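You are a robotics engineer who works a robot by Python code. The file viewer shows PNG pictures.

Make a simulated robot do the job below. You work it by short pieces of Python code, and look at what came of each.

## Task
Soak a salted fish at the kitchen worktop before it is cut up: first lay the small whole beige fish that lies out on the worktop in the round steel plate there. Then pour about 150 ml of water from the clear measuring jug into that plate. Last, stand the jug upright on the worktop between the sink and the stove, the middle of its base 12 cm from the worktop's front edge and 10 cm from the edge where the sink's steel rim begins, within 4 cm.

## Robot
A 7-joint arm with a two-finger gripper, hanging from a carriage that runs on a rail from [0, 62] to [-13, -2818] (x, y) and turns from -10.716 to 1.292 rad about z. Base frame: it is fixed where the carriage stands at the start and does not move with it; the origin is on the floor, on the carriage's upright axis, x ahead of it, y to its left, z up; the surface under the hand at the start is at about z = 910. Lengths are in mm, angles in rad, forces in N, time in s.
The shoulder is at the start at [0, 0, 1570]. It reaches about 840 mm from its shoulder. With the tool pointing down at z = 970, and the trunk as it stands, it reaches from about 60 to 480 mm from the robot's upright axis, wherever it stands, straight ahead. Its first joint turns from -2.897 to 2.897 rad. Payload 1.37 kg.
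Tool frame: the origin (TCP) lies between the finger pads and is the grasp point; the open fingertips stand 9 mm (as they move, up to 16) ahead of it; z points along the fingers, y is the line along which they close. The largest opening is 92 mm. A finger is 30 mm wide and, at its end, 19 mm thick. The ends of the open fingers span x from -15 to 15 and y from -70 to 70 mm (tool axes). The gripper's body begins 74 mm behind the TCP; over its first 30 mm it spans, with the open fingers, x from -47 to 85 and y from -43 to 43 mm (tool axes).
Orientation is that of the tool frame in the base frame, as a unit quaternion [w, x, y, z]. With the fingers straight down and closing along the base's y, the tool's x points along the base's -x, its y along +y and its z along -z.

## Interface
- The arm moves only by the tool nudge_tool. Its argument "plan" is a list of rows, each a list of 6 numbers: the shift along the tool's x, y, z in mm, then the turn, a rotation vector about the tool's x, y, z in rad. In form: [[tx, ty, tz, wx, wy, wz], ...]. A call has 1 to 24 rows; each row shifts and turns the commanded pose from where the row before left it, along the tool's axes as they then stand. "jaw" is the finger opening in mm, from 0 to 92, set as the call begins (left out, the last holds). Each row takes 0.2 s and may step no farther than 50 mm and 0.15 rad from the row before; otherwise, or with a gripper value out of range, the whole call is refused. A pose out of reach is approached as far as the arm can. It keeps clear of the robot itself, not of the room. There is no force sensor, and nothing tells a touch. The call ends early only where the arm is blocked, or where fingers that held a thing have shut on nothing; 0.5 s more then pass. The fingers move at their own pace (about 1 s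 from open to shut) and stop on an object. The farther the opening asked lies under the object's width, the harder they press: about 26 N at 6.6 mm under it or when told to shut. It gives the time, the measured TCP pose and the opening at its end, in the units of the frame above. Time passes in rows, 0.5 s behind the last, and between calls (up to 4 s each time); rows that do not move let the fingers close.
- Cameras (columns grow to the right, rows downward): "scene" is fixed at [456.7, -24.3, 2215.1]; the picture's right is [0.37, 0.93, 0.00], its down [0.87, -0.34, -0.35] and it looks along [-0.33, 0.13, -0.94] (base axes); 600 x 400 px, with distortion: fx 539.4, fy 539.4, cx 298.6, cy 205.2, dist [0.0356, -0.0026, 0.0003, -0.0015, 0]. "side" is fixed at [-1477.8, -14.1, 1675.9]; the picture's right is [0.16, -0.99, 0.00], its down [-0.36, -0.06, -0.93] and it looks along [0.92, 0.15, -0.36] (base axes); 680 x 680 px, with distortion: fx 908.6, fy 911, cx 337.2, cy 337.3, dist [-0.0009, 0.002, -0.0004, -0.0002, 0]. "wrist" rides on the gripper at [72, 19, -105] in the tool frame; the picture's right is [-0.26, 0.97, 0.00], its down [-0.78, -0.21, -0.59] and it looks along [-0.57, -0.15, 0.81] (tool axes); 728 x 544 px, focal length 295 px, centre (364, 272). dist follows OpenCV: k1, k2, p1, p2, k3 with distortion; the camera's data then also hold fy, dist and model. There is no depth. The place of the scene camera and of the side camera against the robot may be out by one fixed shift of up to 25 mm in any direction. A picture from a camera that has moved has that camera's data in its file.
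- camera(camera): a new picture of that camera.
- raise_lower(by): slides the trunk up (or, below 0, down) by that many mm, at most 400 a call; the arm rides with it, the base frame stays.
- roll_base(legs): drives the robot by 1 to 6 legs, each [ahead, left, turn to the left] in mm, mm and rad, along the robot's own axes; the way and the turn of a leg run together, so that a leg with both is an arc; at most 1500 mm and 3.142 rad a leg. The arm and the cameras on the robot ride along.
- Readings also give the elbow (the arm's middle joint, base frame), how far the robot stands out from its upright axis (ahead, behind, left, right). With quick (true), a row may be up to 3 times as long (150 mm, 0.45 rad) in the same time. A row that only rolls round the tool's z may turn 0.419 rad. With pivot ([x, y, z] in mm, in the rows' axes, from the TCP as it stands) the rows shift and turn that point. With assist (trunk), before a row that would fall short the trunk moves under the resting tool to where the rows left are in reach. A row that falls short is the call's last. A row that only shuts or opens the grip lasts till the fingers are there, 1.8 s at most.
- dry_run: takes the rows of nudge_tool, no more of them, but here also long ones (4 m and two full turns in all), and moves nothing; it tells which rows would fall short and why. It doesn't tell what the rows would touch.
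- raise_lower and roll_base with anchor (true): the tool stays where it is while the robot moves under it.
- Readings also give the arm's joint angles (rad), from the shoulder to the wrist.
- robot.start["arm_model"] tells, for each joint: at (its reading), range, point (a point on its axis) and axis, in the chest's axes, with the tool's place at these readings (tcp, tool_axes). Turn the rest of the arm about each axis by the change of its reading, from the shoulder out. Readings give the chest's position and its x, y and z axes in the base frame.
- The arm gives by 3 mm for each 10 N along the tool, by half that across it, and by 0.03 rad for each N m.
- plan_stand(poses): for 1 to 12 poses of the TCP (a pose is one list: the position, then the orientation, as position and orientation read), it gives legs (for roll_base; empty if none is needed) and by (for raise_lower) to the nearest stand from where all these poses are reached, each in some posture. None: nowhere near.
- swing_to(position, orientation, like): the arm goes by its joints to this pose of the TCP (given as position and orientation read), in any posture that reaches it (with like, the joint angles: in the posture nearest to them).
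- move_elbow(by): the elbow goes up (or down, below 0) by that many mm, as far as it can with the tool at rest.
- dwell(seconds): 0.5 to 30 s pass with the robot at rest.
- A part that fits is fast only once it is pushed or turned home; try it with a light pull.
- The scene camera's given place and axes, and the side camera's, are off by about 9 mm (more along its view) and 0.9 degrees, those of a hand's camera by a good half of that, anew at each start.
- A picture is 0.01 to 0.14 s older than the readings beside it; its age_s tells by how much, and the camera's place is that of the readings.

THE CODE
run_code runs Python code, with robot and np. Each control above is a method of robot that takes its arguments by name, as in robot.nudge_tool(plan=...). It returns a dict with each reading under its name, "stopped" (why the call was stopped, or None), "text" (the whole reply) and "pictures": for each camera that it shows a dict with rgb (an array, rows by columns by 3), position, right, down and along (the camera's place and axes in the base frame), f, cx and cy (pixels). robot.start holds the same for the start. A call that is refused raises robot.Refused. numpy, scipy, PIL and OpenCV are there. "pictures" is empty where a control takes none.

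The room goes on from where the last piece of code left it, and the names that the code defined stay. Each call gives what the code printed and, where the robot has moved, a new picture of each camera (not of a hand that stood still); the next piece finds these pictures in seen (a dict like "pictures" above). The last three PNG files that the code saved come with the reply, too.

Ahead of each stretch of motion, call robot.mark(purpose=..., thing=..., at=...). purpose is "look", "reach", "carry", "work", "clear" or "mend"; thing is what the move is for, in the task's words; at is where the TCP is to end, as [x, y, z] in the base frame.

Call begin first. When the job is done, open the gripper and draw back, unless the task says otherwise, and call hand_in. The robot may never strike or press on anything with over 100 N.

Request:
begin()

```text
The code runs in /workdir/runs/start0.
time: 0.0
position: [152.8, 256.8, 1000.4]
orientation: [0.0, 0.0, 1.0, -0.001]
grip_width: 91.8
joint angles: [-1.237, -0.227, 0.237, 1.543, 0.0, -1.555, 1.237]
elbow: [0.4, 0.7, 1263.7]
trunk travel left (down, up): [-609.0, 51.0]
robot x, y, heading: [-1.1, -0.3, 0.002]
stands out: [290.0, 94.0, 328.0, 104.0]
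chest position: [1.7, -0.5, 1569.4]
chest axes: [[1.0, 0.0, 0.0], [0.0, 1.0, 0.0], [0.0, 0.0, 1.0]]
at 0 s; pictures: scene, wrist, side
```

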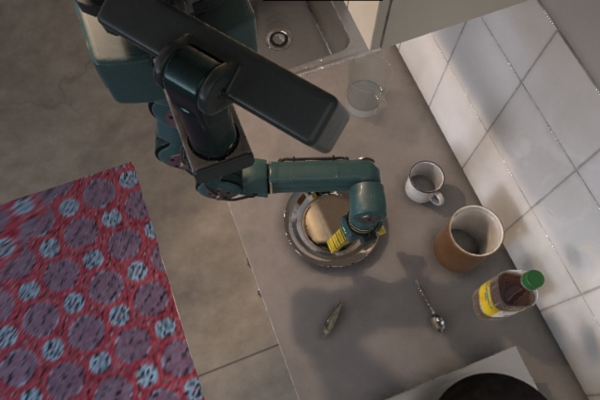

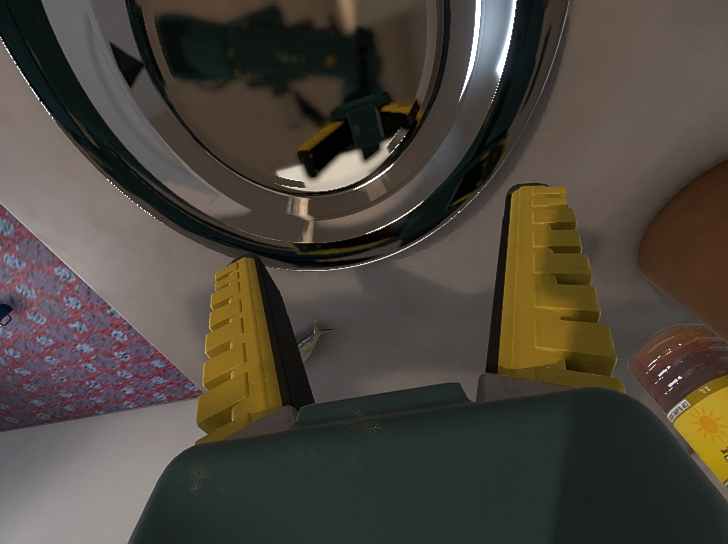

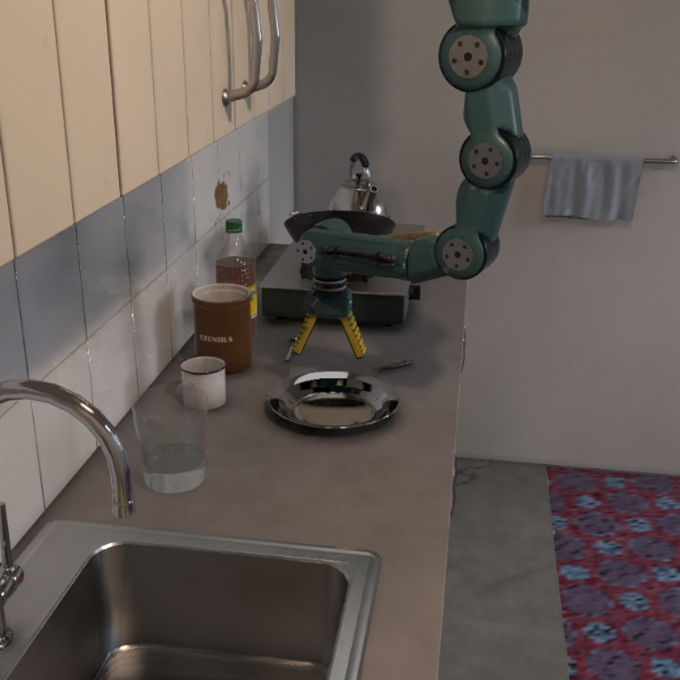

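```python
import cv2, json
from PIL import Image
S=robot.start
print(S.keys())
for k,v in S.items():
    if k not in('pictures',): print(k, v)
P=S['pictures']
for c in P: print(c,{k:(v if k!='rgb' else v.shape) for k,v in P[c].items()})
def crop(p,box,sc,name):
    im=Image.fromarray(p['rgb'] if isinstance(p,dict) else p).crop(box)
    im=im.resize((int(im.width*sc),int(im.height*sc)),Image.BICUBIC); im.save(name)
crop(P['scene'],(260,0,480,160),5,'a.png')
crop(P['side'],(100,340,260,520),6,'b.png')
crop(P['scene'],(260,170,460,370),5,'c.png')
```

```text
dict_keys(['stopped', 'text', 'time', 'position', 'orientation', 'grip_width', 'joint angles', 'elbow', 'trunk travel left (down, up)', 'robot x, y, heading', 'stands out', 'chest position', 'chest axes', 'pictures', 'arm_model'])
stopped None
text time: 0.0
position: [152.8, 256.8, 1000.4]
orientation: [0.0, 0.0, 1.0, -0.001]
grip_width: 91.8
joint angles: [-1.237, -0.227, 0.237, 1.543, 0.0, -1.555, 1.237]
elbow: [0.4, 0.7, 1263.7]
trunk travel left (down, up): [-609.0, 51.0]
robot x, y, heading: [-1.1, -0.3, 0.002]
stands out: [290.0, 94.0, 328.0, 104.0]
chest position: [1.7, -0.5, 1569.4]
chest axes: [[1.0, 0.0, 0.0], [0.0, 1.0, 0.0], [0.0, 0.0, 1.0]]
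time 0.0
position [152.8, 256.8, 1000.4]
orientation [0.0, 0.0, 1.0, -0.001]
grip_width 91.8
joint angles [-1.237, -0.227, 0.237, 1.543, 0.0, -1.555, 1.237]
elbow [0.4, 0.7, 1263.7]
trunk travel left (down, up) [-609.0, 51.0]
robot x, y, heading [-1.1, -0.3, 0.002]
stands out [290.0, 94.0, 328.0, 104.0]
chest position [1.7, -0.5, 1569.4]
chest axes [[1.0, 0.0, 0.0], [0.0, 1.0, 0.0], [0.0, 0.0, 1.0]]
arm_model {'at': [-1.23674, -0.22619, 0.23806, 1.54287, 0.0, -1.55456, 1.23657], 'range': [[-2.86234, 2.86234], [-1.15192, 2.16421], [-0.45379, 1.65806], [0.03491, 2.56563], [-2.86234, 2.86234], [-2.00713, 2.00713], [-3.00197, 3.00197]], 'point': [[0.0, 0.0, 98.3], [0.0, 0.0, 0.0], [-11.5, -33.0, -151.9], [0.6, 1.8, -307.3], [31.0, 89.3, -343.9], [153.0, 256.6, -347.1], [153.0, 256.6, -417.1]], 'axis': [[0.0, 0.0, -1.0], [0.9447, -0.3279, 0.0], [0.9447, -0.3279, 0.0], [0.9447, -0.3279, 0.0], [0.3279, 0.9446, -0.0162], [0.9447, -0.3279, 0.0], [0.0, 0.0, -1.0]], 'slides': [False, False, False, False, False, False, False], 'tcp': [153.0, 256.6, -570.1], 'tool_axes': [[-1.0, -0.0001, 0.0], [-0.0001, 1.0, 0.0], [0.0, 0.0, -1.0]]}
scene {'position': array([ 456.7,  -24.3, 2215.1]), 'right': array([0.3675, 0.93  , 0.    ]), 'down': array([ 0.8699, -0.3437, -0.3539]), 'along': array([-0.3291,  0.13  , -0.9353]), 'f': 539.4, 'cx': 298.6, 'cy': 205.2, 'fy': 539.4, 'dist': array([ 0.0356, -0.0026,  0.0003, -0.0015,  0.    ]), 'model': 'radial', 'age_s': 0.075, 'rgb': (400, 600, 3)}
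wrist {'position': array([  81. ,  276.7, 1104.8]), 'right': array([2.621e-01, 9.651e-01, 1.000e-04]), 'down': array([ 0.7793, -0.2118,  0.5898]), 'along': array([ 0.5693, -0.1545, -0.8075]), 'f': 294.6, 'cx': 364.0, 'cy': 272.0, 'age_s': 0.099, 'rgb': (544, 728, 3)}
side {'position': array([-1477.8,   -14.1,  1675.9]), 'right': array([ 0.1594, -0.9872,  0.    ]), 'down': array([-0.358 , -0.0578, -0.9319]), 'along': array([ 0.92  ,  0.1485, -0.3626]), 'f': 908.6, 'cx': 337.2, 'cy': 337.3, 'fy': 911.0, 'dist': array([-0.0009,  0.002 , -0.0004, -0.0002,  0.    ]), 'model': 'radial', 'age_s': 0.086, 'rgb': (680, 680, 3)}
at 0 s; pictures: a.png, b.png, c.png
```

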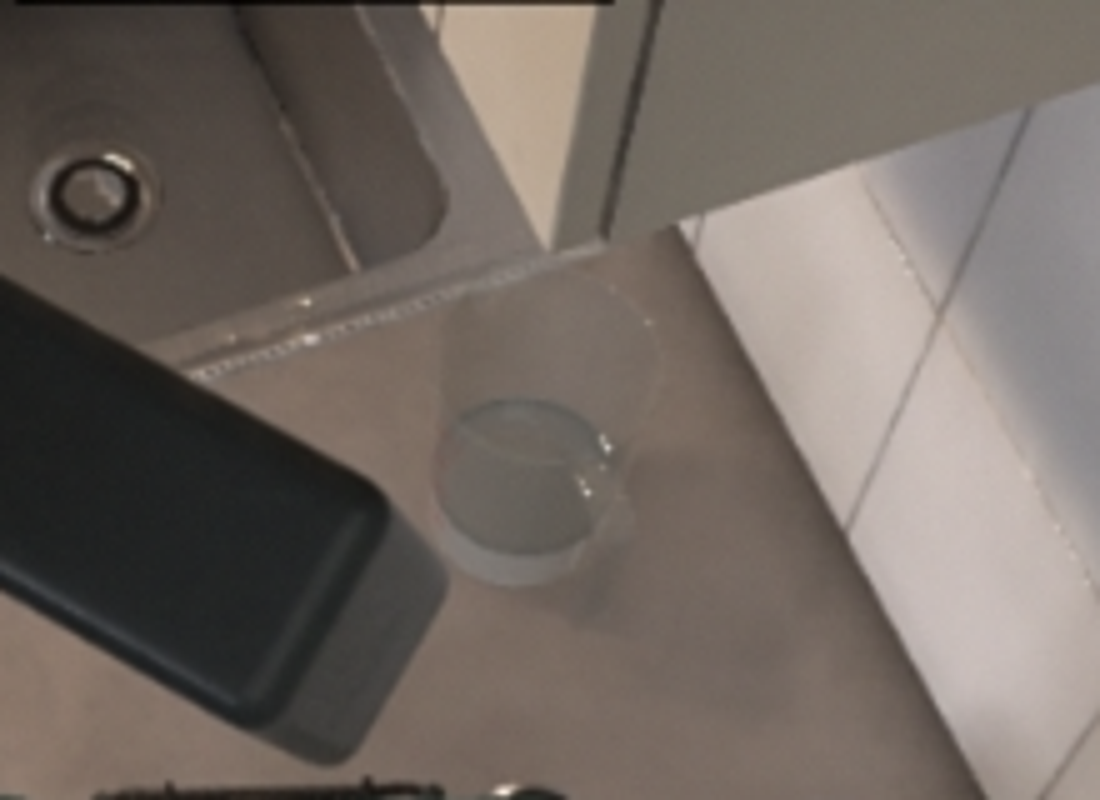

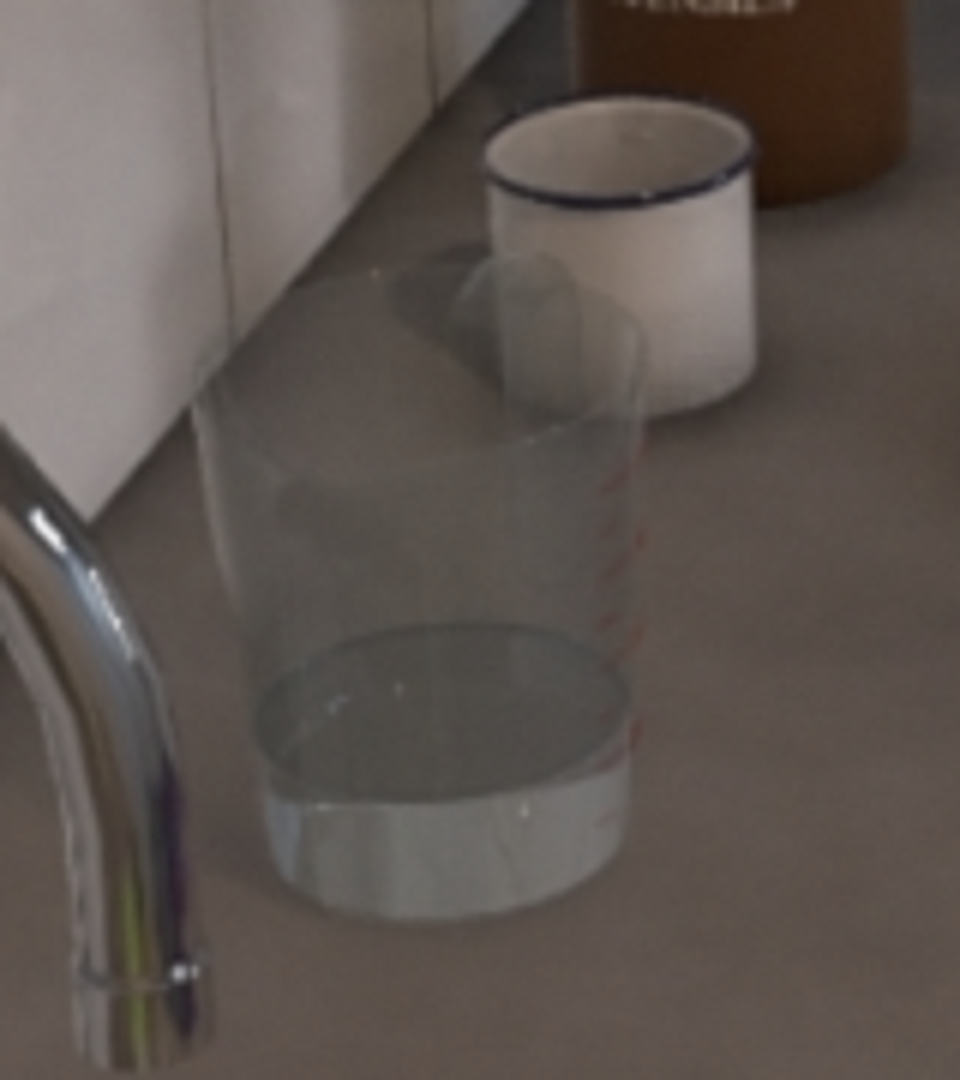

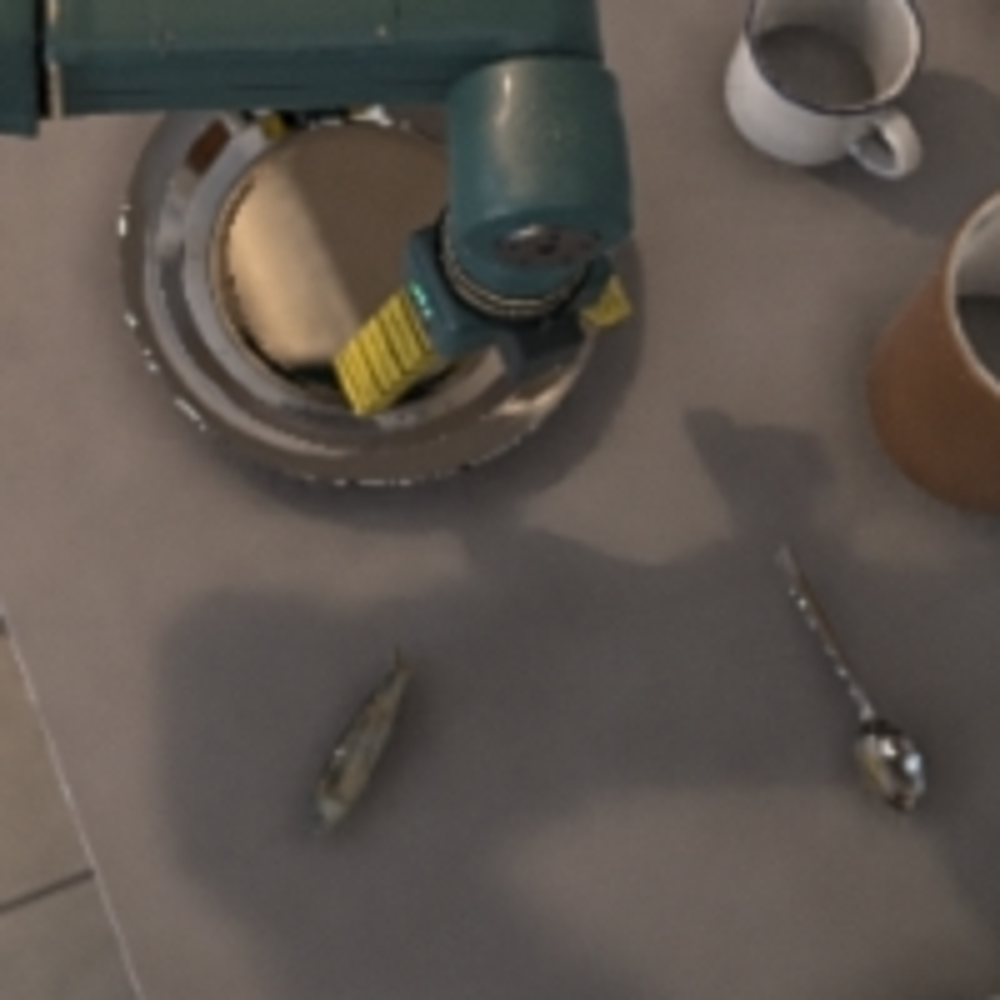

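```python
from scipy.spatial.transform import Rotation as Rot
np.set_printoptions(precision=3,suppress=True,linewidth=150)
def KD(p):
    K=np.array([[p['f'],0,p['cx']],[0,p.get('fy',p['f']),p['cy']],[0,0,1.]])
    return K,np.array(p.get('dist',np.zeros(5)),float)
def ray(p,u,v):
    K,D=KD(p)
    x,y=cv2.undistortPoints(np.array([[[u,v]]],float),K,D)[0,0]
    d=x*np.array(p['right'])+y*np.array(p['down'])+np.array(p['along'])
    return np.array(p['position'],float),d/np.linalg.norm(d)
def onz(p,u,v,z):
    o,d=ray(p,u,v); return o+d*(z-o[2])/d[2]
def proj(p,X):
    X=np.atleast_2d(np.array(X,float))-p['position']
    c=np.stack([X@p['right'],X@p['down'],X@p['along']],1)
    K,D=KD(p)
    return cv2.projectPoints(c,np.zeros(3),np.zeros(3),K,D)[0][:,0]
def tri(*obs):
    A=np.zeros((3,3));b=np.zeros(3);R=[]
    for p,u,v in obs:
        o,d=ray(p,u,v);M=np.eye(3)-np.outer(d,d);A+=M;b+=M@o;R.append((o,M))
    X=np.linalg.solve(A,b)
    return X,[round(float(np.linalg.norm(M@(X-o))),1) for o,M in R]
P0=P
sc,sd,wr=P['scene'],P['side'],P['wrist']
print('fish head',onz(sc,324.5,336,915),'tail',onz(sc,340.5,301,915))
print('fish side',onz(sd,412,361.5,915),onz(sd,376,369,915))
print('fish tail wrist',onz(wr,320,330,915))
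print('edge scene',[onz(sc,u,v,910) for u,v in [(229,207),(260,290),(288,369)]])
print('edge side',[onz(sd,u,v,910) for u,v in [(466,290),(456,440),(439,675)]])
print('jug',onz(sc,363.5,100,910),onz(sd,174.5,476,910))
print('plate scene',[onz(sc,u,v,935) for u,v in [(284,220),(335,267),(387,230)]])
print('plate side',[onz(sd,u,v,935) for u,v in [(266,401),(400,401),(333,372),(333,431)]])
print('sink side',[onz(sd,u,v,910) for u,v in [(52,520),(200,535),(372,551),(381,560),(365,660)]])
print('sink scene',[onz(sc,u,v,910) for u,v in [(298,77),(340,63),(381,50)]])
print('fingertips', proj(sd,[[152.8,256.8-46,991],[152.8,256.8+46,991]]),proj(sc,[[152.8,256.8-46,991],[152.8,256.8+46,991]]))
crop(sd,(250,270,430,450),6,'a.png')
crop(wr,(260,280,380,400),7,'b.png')
crop(sd,(0,480,480,680),2.5,'c.png')
```

```text
fish head [328.101  92.202 915.   ] tail [266.175 159.682 915.   ]
fish side [336.474 114.931 915.   ] [283.404 186.858 915.   ]
fish tail wrist [268.654 183.271 915.   ]
edge scene [array([-63.914, -11.762, 910.   ]), array([168.533, -11.624, 910.   ]), array([365.269, -14.388, 910.   ])]
edge side [array([865.036,  14.051, 910.   ]), array([ -3.142,   6.989, 910.   ]), array([-607.186,    3.611,  910.   ])]
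jug [-227.739  440.818  910.   ] [-207.255  466.342  910.   ]
plate scene [array([ 29.759, 104.934, 935.   ]), array([188.184, 176.926, 935.   ]), array([148.735, 334.318, 935.   ])]
plate side [array([ 50.658, 370.092, 935.   ]), array([ 91.363, 117.908, 935.   ]), array([207.662, 266.668, 935.   ]), array([-51.734, 223.647, 935.   ])]
sink side [array([-365.477,  608.561,  910.   ]), array([-368.443,  372.355,  910.   ]), array([-368.236,  113.848,  910.   ]), array([-388.093,   98.421,  910.   ]), array([-595.691,   93.979,  910.   ])]
sink scene [array([-364.771,  298.531,  910.   ]), array([-364.204,  427.775,  910.   ]), array([-361.356,  555.442,  910.   ])]
fingertips [[356.523 358.518]
 [310.418 355.659]] [[343.833 242.443]
 [379.276 228.854]]
at 0 s; pictures: a.png, b.png, c.png
```

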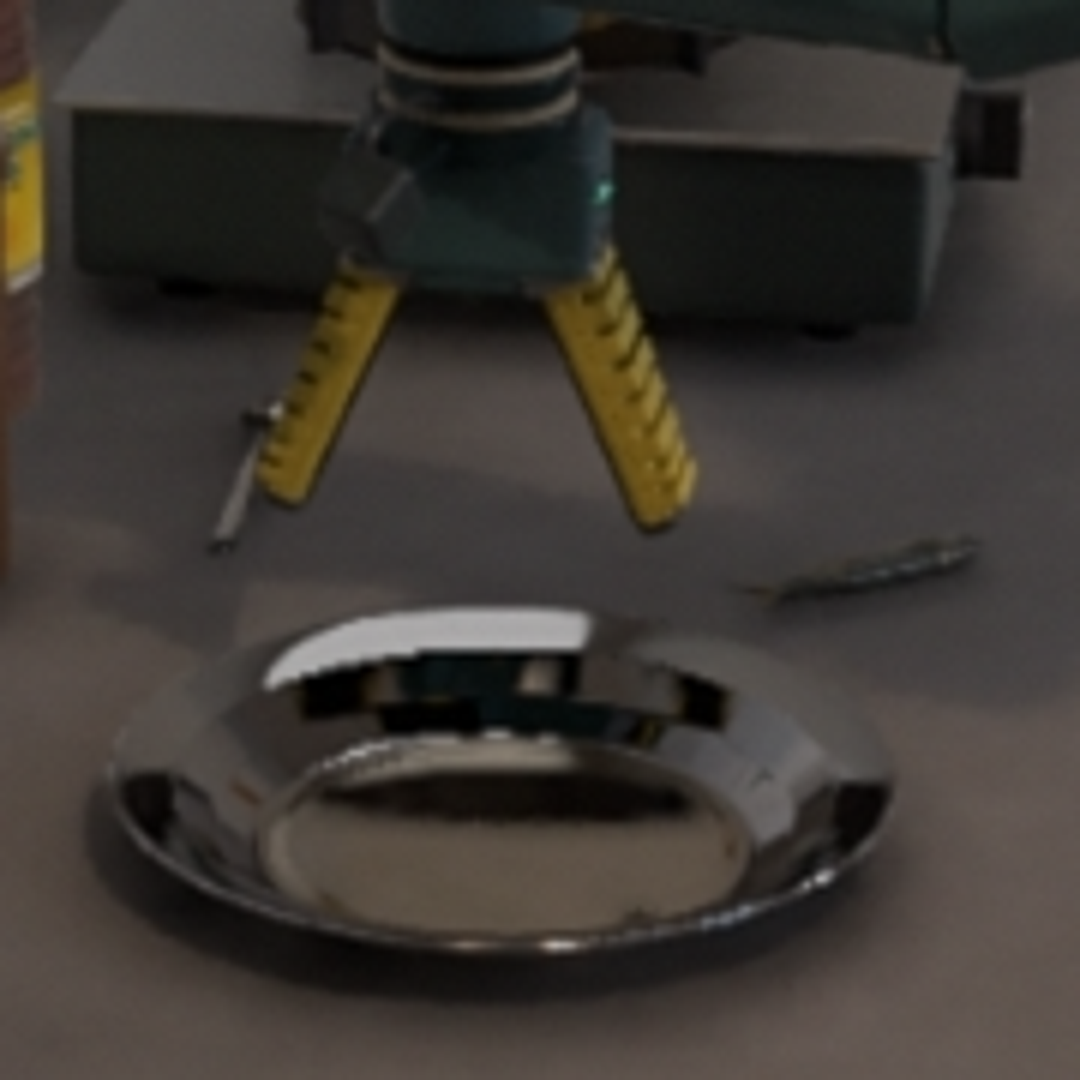

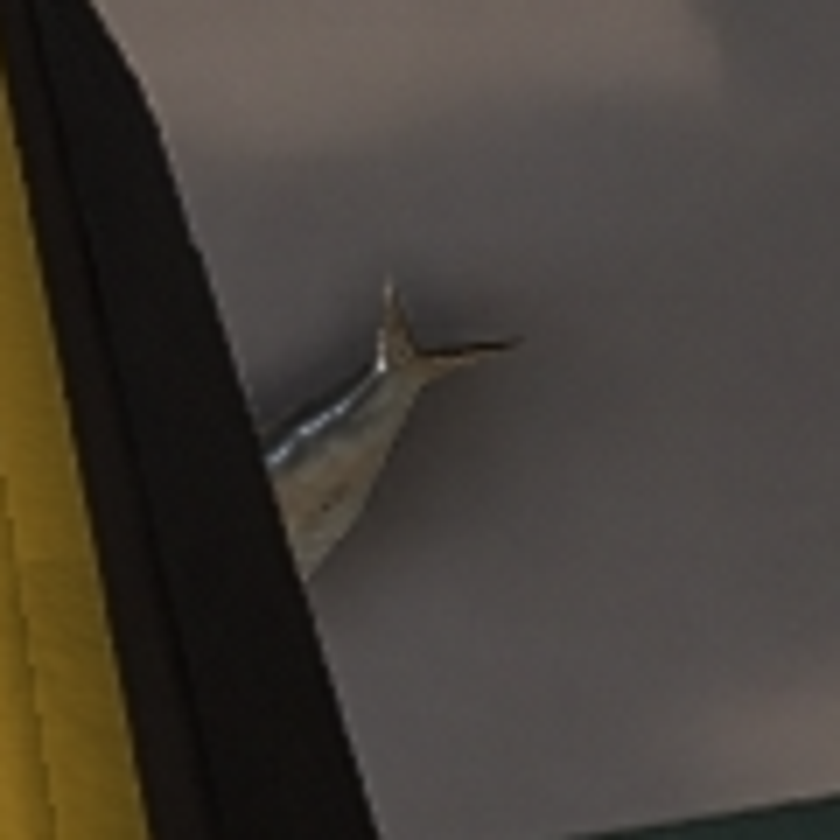

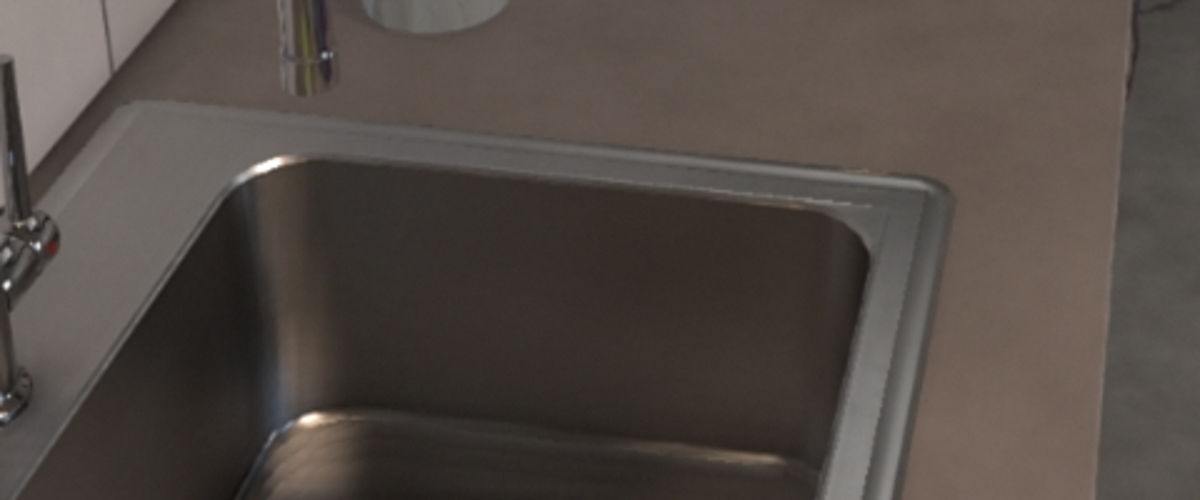

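```python
print('cab corner',tri((sc,370,50),(sd,295,97)))
print('mug rim',tri((sc,426.5,177),(sd,203.5,365.5)))
print('crock rim',tri((sc,476,231),(sd,221.5,293)))
print('bottle cap',tri((sc,533,279),(sd,234,221)))
print('jug rim',tri((sc,370,73),(sd,172,400)))
print('jug water',tri((sc,364.5,95.5),(sd,173.5,459)))
print('tail',tri((sc,340.3,303),(wr,317.5,332)),tri((sd,380,368.5),(wr,317.5,332)))
print('wall',onz(sc,400,52,910),onz(sc,455,157,910),onz(sd,115,427,910),onz(sd,30,530,910))
def q2R(q): return Rot.from_quat([q[1],q[2],q[3],q[0]])
def R2q(R):
    x,y,z,w=R.as_quat(); return [float(w),float(x),float(y),float(z)]
last=S
def cur(): return np.array(last['position'],float),q2R(last['orientation'])
def rows_from(poses,start=None):
    p,R=start if start else cur(); out=[]
    for p2,R2 in poses:
        out.append([float(v) for v in list(R.inv().apply(p2-p))+list((R.inv()*R2).as_rotvec())]); p,R=p2,R2
    return out
from scipy.spatial.transform import Slerp
from scipy.interpolate import PchipInterpolator
from scipy.ndimage import gaussian_filter1d
def path(wps,v=35,w=0.11,start=None,n=None,smooth=0.06):
    p,R=start if start else cur()
    ps=[p]+[np.array(a,float) for a,b in wps]; Rs=[R]+[b for a,b in wps]
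    d=[max(np.linalg.norm(ps[i+1]-ps[i])/v,(Rs[i].inv()*Rs[i+1]).magnitude()/w,1e-3) for i in range(len(wps))]
    T=np.r_[0,np.cumsum(d)]; tot=T[-1]; T=T/tot
    N=400; s=np.linspace(0,1,N+1)
    PP=np.stack([np.interp(s,T,[q[k] for q in ps]) for k in range(3)],1)
    RR=Slerp(T,Rot.concatenate(Rs))(s).as_quat()
    for i in range(1,len(RR)):
        if RR[i]@RR[i-1]<0: RR[i]*=-1
    A=np.c_[PP,RR]
    if len(wps)>1 and smooth:
        E=np.r_[2*A[0]-A[:0:-1],A,2*A[-1]-A[-2::-1]]
        A=gaussian_filter1d(E,smooth*N,axis=0)[N:2*N+1]
    if n is None: n=max(2,int(np.ceil(tot+2)))
    vel=np.minimum(1,np.minimum(np.arange(n)+0.7,n-np.arange(n)-0.3)/2.5)
    u=np.cumsum(vel)/vel.sum()
    out=[]
    for x in u:
        a=np.array([np.interp(x,s,A[:,k]) for k in range(7)]); out.append((a[:3],Rot.from_quat(a[3:])))
    return out
LOG=[]
def go(poses,jaw=None,start=None,**kw):
    global last
    rows=rows_from(poses,start)
    for i in range(0,len(rows),24):
        a=dict(plan=rows[i:i+24],**kw)
        if jaw is not None and i==0: a['jaw']=jaw
        last=robot.nudge_tool(**a); LOG.append(last)
        if last['stopped']: print('STOPPED',last['stopped']); break
    print(last['text']); return last
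Rdown=q2R([0,0,1,0])
def Rz(a): return Rot.from_euler('z',a)
Rf=Rz(np.radians(-47.5))*Rdown
pl=path([([301,141,985],Rf)])
print(len(pl)); print(robot.dry_run(plan=rows_from(pl))['text'])
```

```text
cab corner (array([  -0.912,  285.712, 1500.866]), [8.3, 8.3])
mug rim (array([ 68.493, 483.07 , 987.619]), [13.4, 13.4])
crock rim (array([ 253.061,  494.742, 1071.509]), [14.9, 14.9])
bottle cap (array([ 399.686,  501.603, 1186.377]), [16.5, 16.5])
jug rim (array([-221.742,  446.809, 1053.761]), [9.4, 9.4])
jug water (array([-223.74 ,  448.228,  947.738]), [12.0, 12.0])
tail (array([273.985, 167.243, 906.21 ]), [9.9, 9.9]) (array([269.371, 179.149, 919.862]), [3.5, 3.5])
wall [-334.788  603.49   910.   ] [ 23.011 596.392 910.   ] [-52.217 633.534 910.   ] [-396.484  629.007  910.   ]
10
every row is in reach
at 0 s; pictures: scene, wrist, side
```

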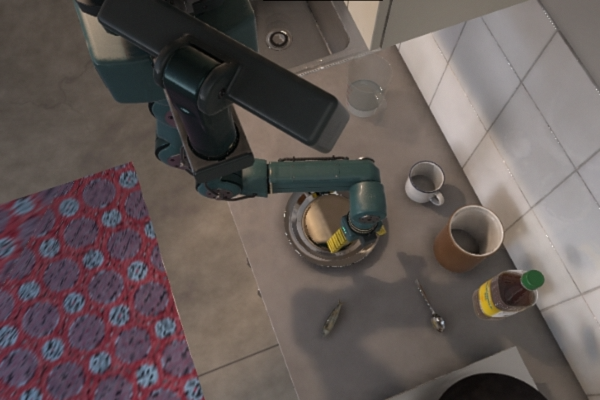

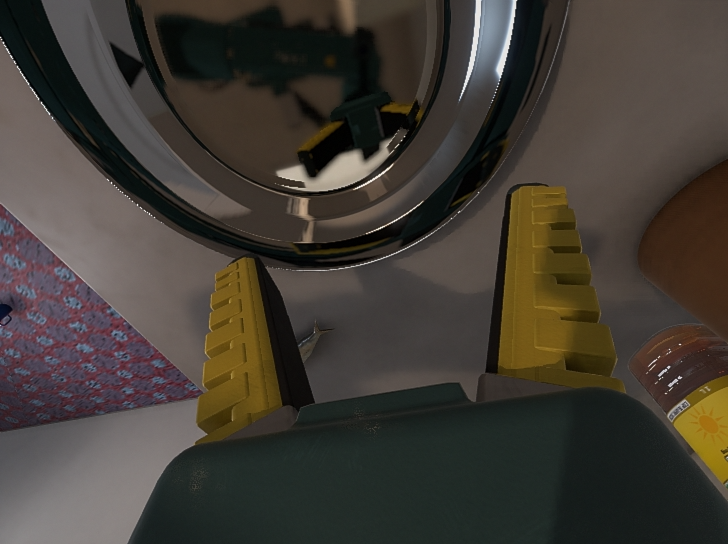

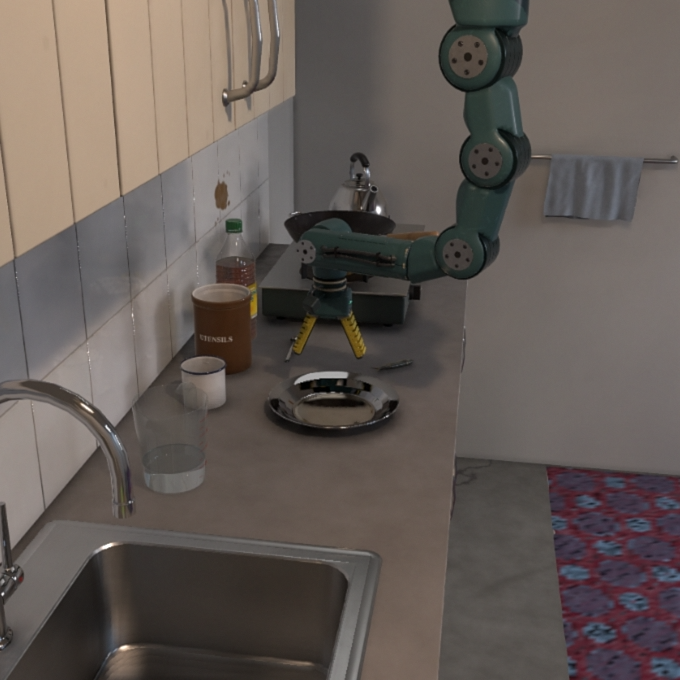

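```python
P0b=seen
robot.mark(purpose='reach',thing='small beige fish',at=[301,141,927])
pl=path([([301,141,975],Rf)])
r1=go(pl,jaw=50)
print(r1['pictures'].keys())
```

```text
time: 2.5
position: [301.6, 142.7, 974.6]
orientation: [-0.001, 0.402, 0.915, -0.001]
grip_width: 51.0
joint angles: [-0.621, -0.07, 0.192, 1.339, 0.002, -1.464, 1.45]
elbow: [34.6, 26.0, 1263.6]
joints allow a turn about the tool's z of: [1.571, -4.363]
trunk travel left (down, up): [-609.0, 51.0]
robot x, y, heading: [-1.1, -0.3, 0.002]
stands out: [349.0, 94.0, 237.0, 94.0]
chest position: [1.7, -0.5, 1569.4]
chest axes: [[1.0, 0.0, 0.0], [0.0, 1.0, 0.0], [0.0, 0.0, 1.0]]
dict_keys([])
at 2 s; pictures: scene, wrist, side
```

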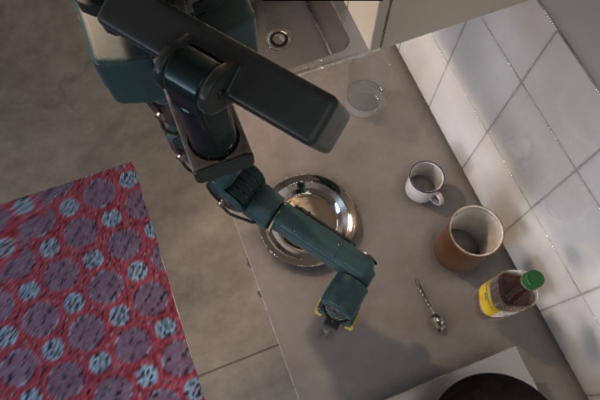

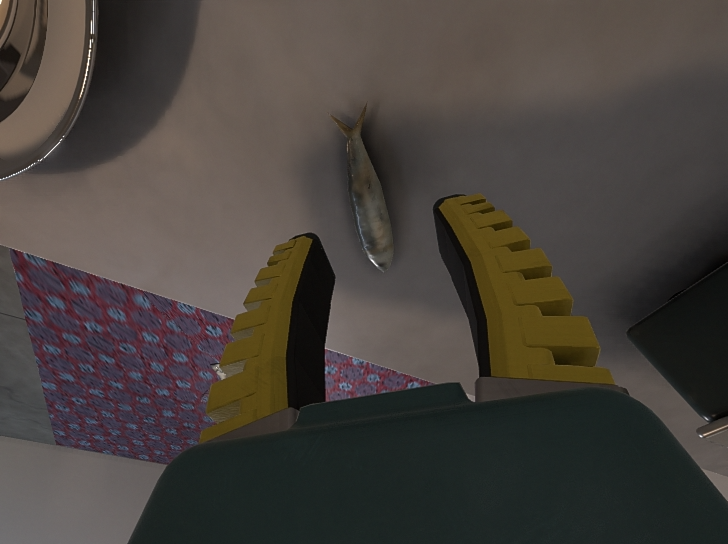

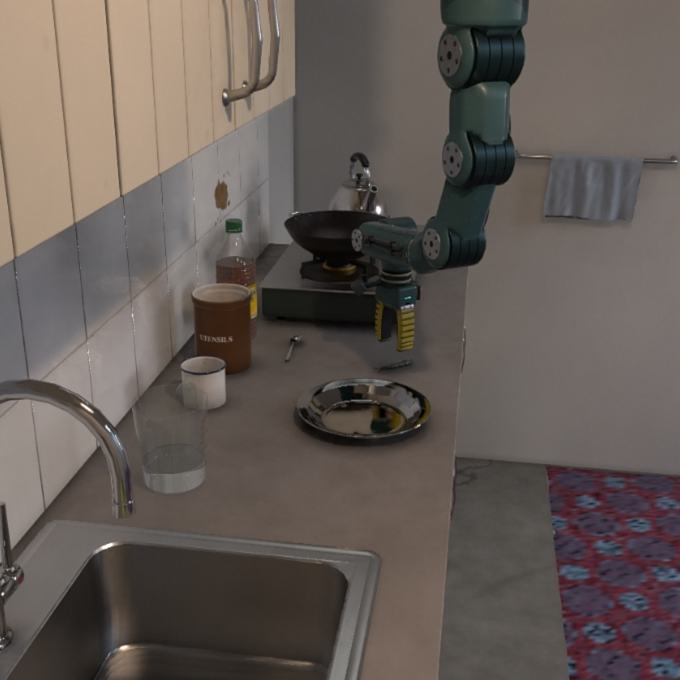

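```python
P1=seen
sc1,sd1,wr1=P1['scene'],P1['side'],P1['wrist']
crop(sd1,(280,290,450,460),6,'a.png')
crop(wr1,(300,90,430,290),5,'b.png')
crop(sc1,(240,160,420,350),5,'c.png')
print('tail',tri((wr,317.5,332),(wr1,353,134)))
print('tip1',tri((wr,315.6,319.5),(wr1,331,115)),'tip2',tri((wr,334.3,329),(wr1,367,103)))
for z in (910,915): print(z,onz(wr1,353,134,z),onz(wr1,383,271,z),onz(wr1,370,205,z))
print('edge',[onz(wr1,u,v,910) for u,v in[(12,249),(228,317),(440,384)]],[onz(wr,u,v,910) for u,v in[(1,205),(199,388)]])
```

```text
tail (array([277.056, 176.557, 908.5  ]), [0.2, 0.2])
tip1 (array([263.013, 179.249, 905.809]), [0.5, 0.5]) tip2 (array([277.131, 193.214, 908.579]), [0.7, 0.7])
910 [276.914 176.652 910.   ] [335.091 106.037 910.   ] [303.63  145.584 910.   ]
915 [276.641 177.606 915.   ] [333.096 109.082 915.   ] [302.566 147.458 915.   ]
edge [array([103.727,   6.208, 910.   ]), array([247.429,   9.052, 910.   ]), array([452.01 ,  12.741, 910.   ])] [array([ 95.296,   8.728, 910.   ]), array([327.956,  13.127, 910.   ])]
at 2 s; pictures: a.png, b.png, c.png
```

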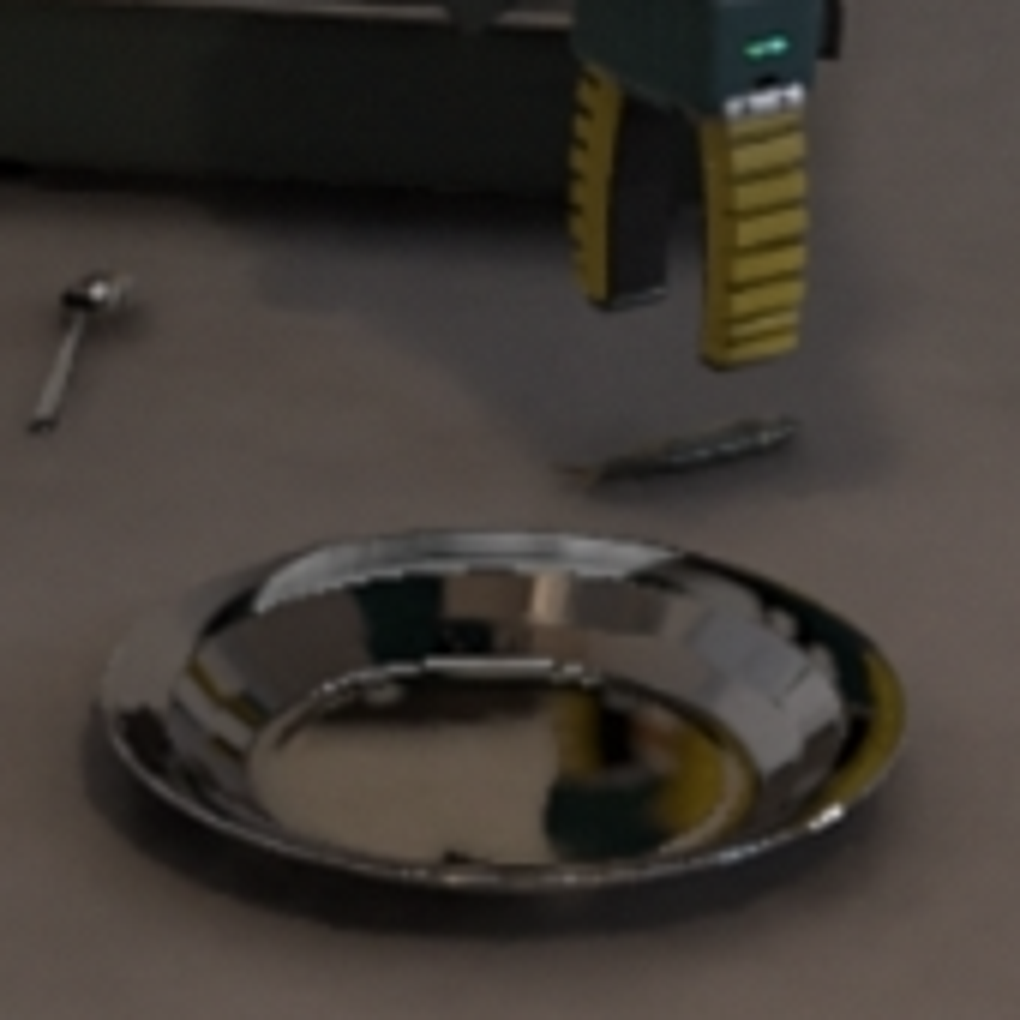

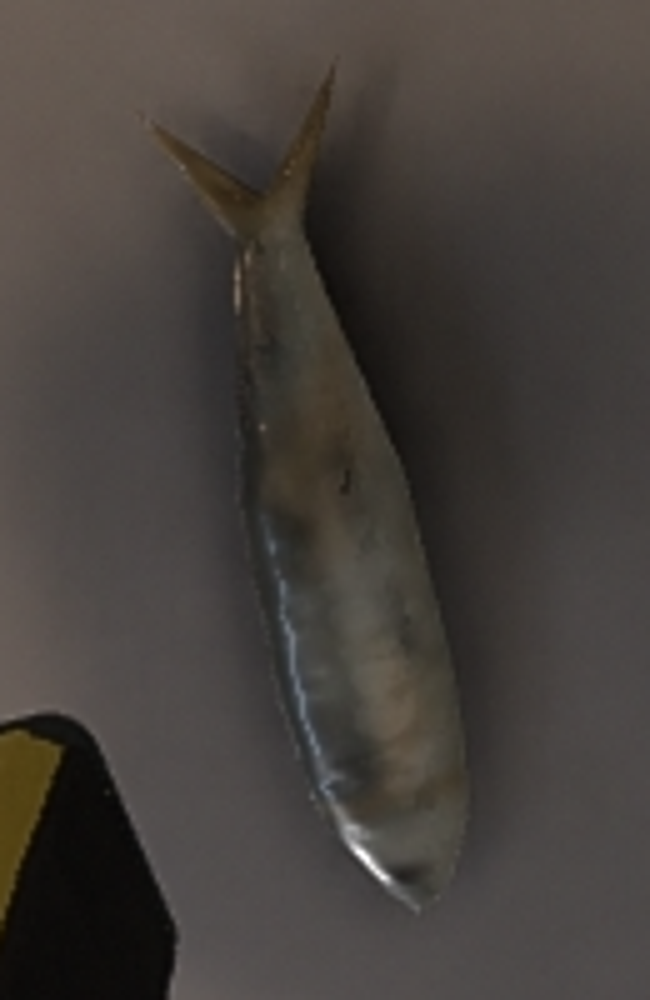

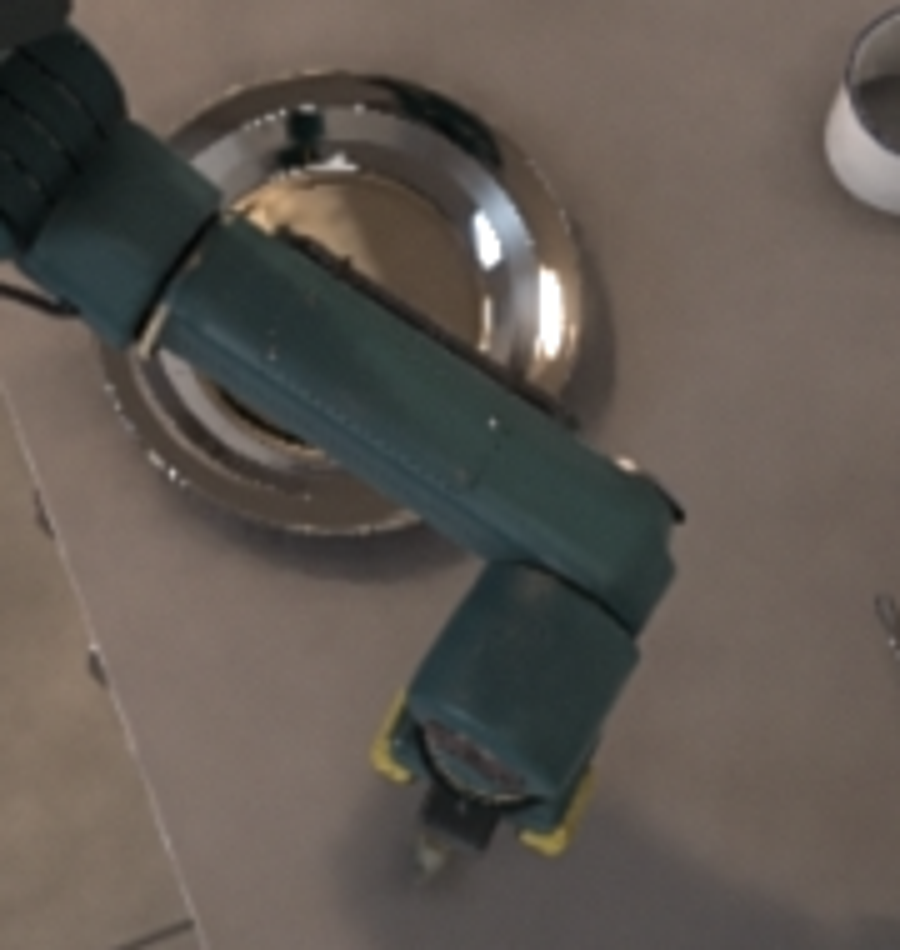

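```python
def gcrop(p,box,sc,name,step=10,gain=1.0,pts=None,lines=None,lohi=None):
    a=(p['rgb'] if isinstance(p,dict) else p).astype(np.float32)[box[1]:box[3],box[0]:box[2]]
    a=cv2.resize(a,None,fx=sc,fy=sc,interpolation=cv2.INTER_CUBIC)
    if lohi: a=(a-lohi[0])*255/(lohi[1]-lohi[0])
    a=np.ascontiguousarray(np.clip(a*gain,0,255).astype(np.uint8))
    f=lambda u,v:(int(round((u-box[0]+.5)*sc-.5)),int(round((v-box[1]+.5)*sc-.5)))
    for u in range(-(-box[0]//step)*step,box[2],step):
        x=f(u,0)[0]; cv2.putText(a,str(u),(x-12,12),0,0.4,(0,255,0),1)
        for v in range(-(-box[1]//step)*step,box[3],step): cv2.circle(a,f(u,v),1,(0,255,0),-1)
    for v in range(-(-box[1]//step)*step,box[3],step): cv2.putText(a,str(v),(0,f(0,v)[1]+4),0,0.4,(0,255,0),1)
    if pts is not None:
        for u,v in pts:
            if abs(u)<5000 and abs(v)<5000: cv2.circle(a,f(u,v),2,(255,0,0),-1)
    if lines is not None:
        for L in lines: cv2.polylines(a,[np.array([f(u,v) for u,v in L],np.int32)],False,(255,0,255),1,cv2.LINE_AA)
    Image.fromarray(a).save(name)
gcrop(sd,(255,280,425,380),7,'a.png',gain=1.8)
gcrop(sd1,(340,270,430,380),9,'b.png',gain=1.8)
gcrop(wr1,(260,170,500,310),5,'c.png',gain=1.8,step=20)
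```

```text
at 2 s; pictures: a.png, b.png, c.png
```

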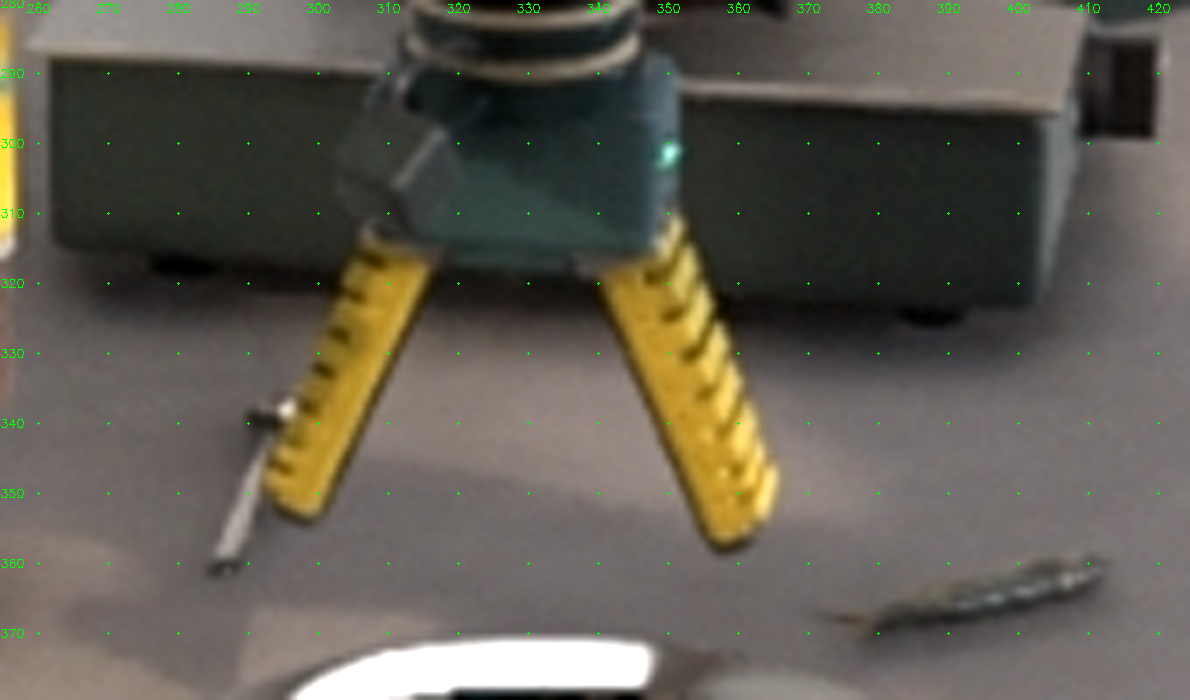

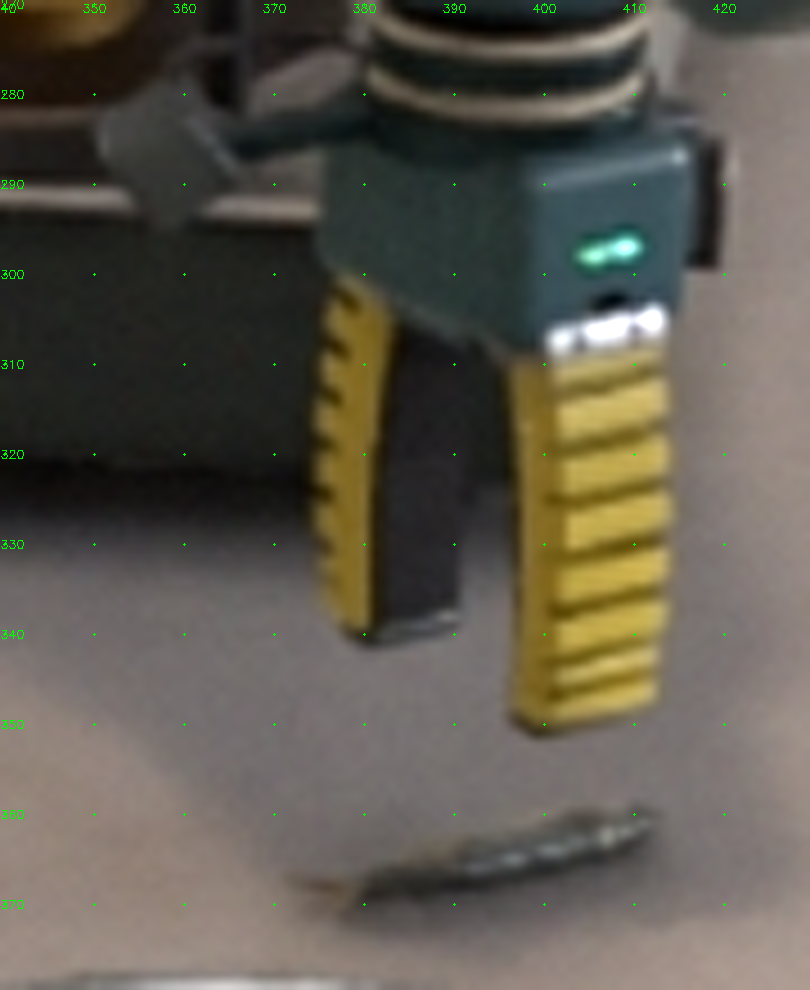

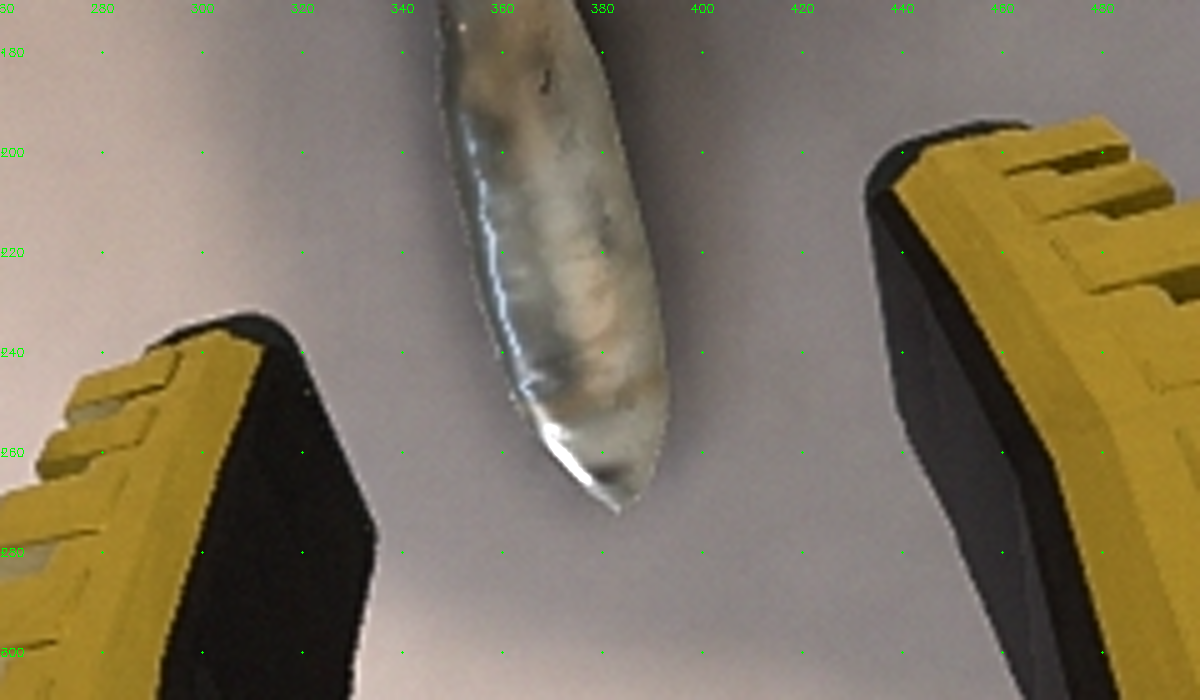

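```python
from scipy.optimize import least_squares
def corr(p,c):
    B=np.stack([p['right'],p['down'],p['along']],1); U,_,Vt=np.linalg.svd(B); B=U@Vt
    q=dict(p); q['position']=np.array(p['position'])+B@c[:3]
    B2=B@Rot.from_rotvec(c[3:]).as_matrix(); q['right'],q['down'],q['along']=B2.T
    return q
def tp(r,t): return np.array(r['position'])+q2R(r['orientation']).apply(t)
PIC={'sc0':('scene',sc),'sd0':('side',sd),'w0':('wrist',wr),'w1':('wrist',wr1)}
PTS={'nose':[('sd0',412.3,360.8),('w1',383.3,272),('sc0',324.3,336.5)],
 'fork':[('sd0',379.5,368.7),('w0',317.5,332),('w1',353,134),('sc0',340.3,303)],
 'tip1':[('w0',315.3,319.3),('w1',328,112.5),('sd0',377,370.7)],
 'tip2':[('w0',334.3,328.5),('w1',366.8,101),('sd0',371.5,367)],
 'spoon':[('sd0',286.3,361),('sc0',416.3,279)],
 'mug':[('sc0',426.5,177),('sd0',203.2,364.8)],
 'crock':[('sc0',476,231),('sd0',221.5,293)],
 'cab':[('sc0',370,50),('sd0',295,97)],
 'water':[('sc0',364.3,95.2),('sd0',173.3,458.6)]}
KNOWN=[('sd0',tp(r1,[15,26,15]),381,340.7),('sd0',tp(r1,[-15,26,15]),390.5,339),('sd0',tp(r1,[15,-29,15]),398.8,351),
 ('sd0',tp(S,[15,56,9]),299,354),('sd0',tp(S,[15,-56,9]),357.5,358.5),
 ('sc0',tp(S,[0,0,-135]),363.5,222)]
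KNOWN=KNOWN[:5]
CIRC={'pl0':([75,235,930,125],[('w0',u,v) for u,v in[(0,42),(53,118),(110,182),(190,239),(320,269),(400,251),(470,201),(552,66),(571,0)]]+[('sd0',u,v) for u,v in[(267.5,399),(398.8,401.5),(333,370.5),(333,428.6)]]+[('sc0',u,v) for u,v in[(283.7,220),(335,266.5),(297,252.5),(372,251.5)]]),
 'pl1':([50,175,930,125],[('w1',u,v) for u,v in[(0,180),(45,158),(75,122),(93,65),(98,5)]]+[('sd0',u,v) for u,v in[(296.8,406),(430.5,409),(363,378),(363,437.8)]]+[('sc0',u,v) for u,v in[(305,173.7),(356.2,222),(307,266.8),(261,238)]])}
EDGE=[('w1',12,249),('w1',228,317),('w1',440,384),('w0',1,205),('w0',199,388),('sc0',229,207),('sc0',260,290),('sc0',288,369),('sd0',466,290),('sd0',456,440),('sd0',439,675)]
def BA(verbose=True):
    names=list(PTS); cn=list(CIRC)
    x0=np.r_[np.zeros(18),[908,5,0],np.zeros(3)]
    x0=np.r_[x0,np.concatenate([tri(*[(PIC[k][1],u,v) for k,u,v in PTS[n]])[0] for n in names]),np.concatenate([CIRC[c][0] for c in cn])]
    def unp(x):
        C={'scene':x[:6]*[1,1,1,.001,.001,.001],'side':x[6:12]*[1,1,1,.001,.001,.001],'wrist':x[12:18]*[1,1,1,.001,.001,.001]}
        return C,x[18:21],x[21:24],x[24:24+3*len(names)].reshape(-1,3),x[24+3*len(names):].reshape(-1,4)
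    def curve_d(q,X1,X2,u,v):
        a,b=proj(q,[X1,X2]); t=(b-a)/np.linalg.norm(b-a); return t[0]*(v-a[1])-t[1]*(u-a[0])
    def res(x):
        C,(zt,ye,sl),sh,X,CC=unp(x); Q={k:corr(p,C[c]) for k,(c,p) in PIC.items()}; r=[]
        for k,c in(('sc0','scene'),('sd0','side')):
            p=PIC[k][1];B=np.stack([p['right'],p['down'],p['along']],1)
            r+=list((C[c][:3]-B.T@sh)/[5,5,9])+list(C[c][3:]/0.009)
        r+=list(sh/11)+list(C['wrist'][:3]/[2.5,2.5,4])+list(C['wrist'][3:]/0.005)+[(zt-910)/4,sl/0.02]
        for n,Xi in zip(names,X):
            for k,u,v in PTS[n]: r+=list((proj(Q[k],Xi)[0]-[u,v])/(1.2 if k[0]=='w' else .6))
        r+=[(X[0][2]-zt-4)/2,(X[1][2]-zt-4)/2,(X[4][2]-zt-2)/2]
        for k,Xk,u,v in KNOWN: r+=list((proj(Q[k],Xk)[0]-[u,v])/.8)
        for c,(cx,cy,cz,R) in zip(cn,CC):
            for k,u,v in CIRC[c][1]:
                h=onz(Q[k],u,v,cz);a=np.arctan2(h[1]-cy,h[0]-cx)
                r.append(curve_d(Q[k],[cx+R*np.cos(a),cy+R*np.sin(a),cz],[cx+R*np.cos(a+.01),cy+R*np.sin(a+.01),cz],u,v)/(1.5 if k[0]=='w' else .6))
        for k,u,v in EDGE:
            h=onz(Q[k],u,v,zt); r.append(curve_d(Q[k],[h[0],ye+sl*h[0],zt],[h[0]+10,ye+sl*(h[0]+10),zt],u,v)/(1.5 if k[0]=='w' else .8))
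        return np.array(r)
    s=least_squares(res,x0,loss='soft_l1',x_scale='jac'); C,T,sh,X,CC=unp(s.x)
    sg=np.sqrt(np.diag(np.linalg.inv(s.jac.T@s.jac)))
    if verbose:
        print(C,'\nzt,ye,sl',T,sg[18:21],'rms',np.sqrt(np.mean(s.fun**2)),np.abs(s.fun).max())
        for n,Xi in zip(names,X): print(n,Xi)
        print(dict(zip(cn,CC)))
    return C,T,dict(zip(names,X)),dict(zip(cn,CC))
CAL,TAB,XP,XC=BA()
```

```text
{'scene': array([  3.799,  -2.91 , -11.517,   0.003,   0.005,  -0.009]), 'side': array([ -1.225, -10.411,   2.133,  -0.01 ,   0.005,  -0.01 ]), 'wrist': array([-6.44 ,  1.875,  1.749, -0.005, -0.004,  0.004])} 
zt,ye,sl [909.218  -0.616   0.006] [1.586 1.626 0.004] rms 0.7575838707754238 2.823352121336171
nose [328.309 103.989 914.197]
fork [272.179 171.272 914.085]
tip1 [256.984 174.684 914.637]
tip2 [271.745 187.937 915.811]
spoon [281.859 372.129 911.215]
mug [ 65.25  487.45  985.934]
crock [ 251.249  500.461 1066.833]
cab [  -7.091  289.895 1499.416]
water [-229.295  450.221  949.087]
{'pl0': array([ 68.642, 234.533, 936.95 , 125.373]), 'pl1': array([ 45.06 , 173.424, 936.071, 125.031])}
at 2 s; pictures: none, as the robot has not moved
```

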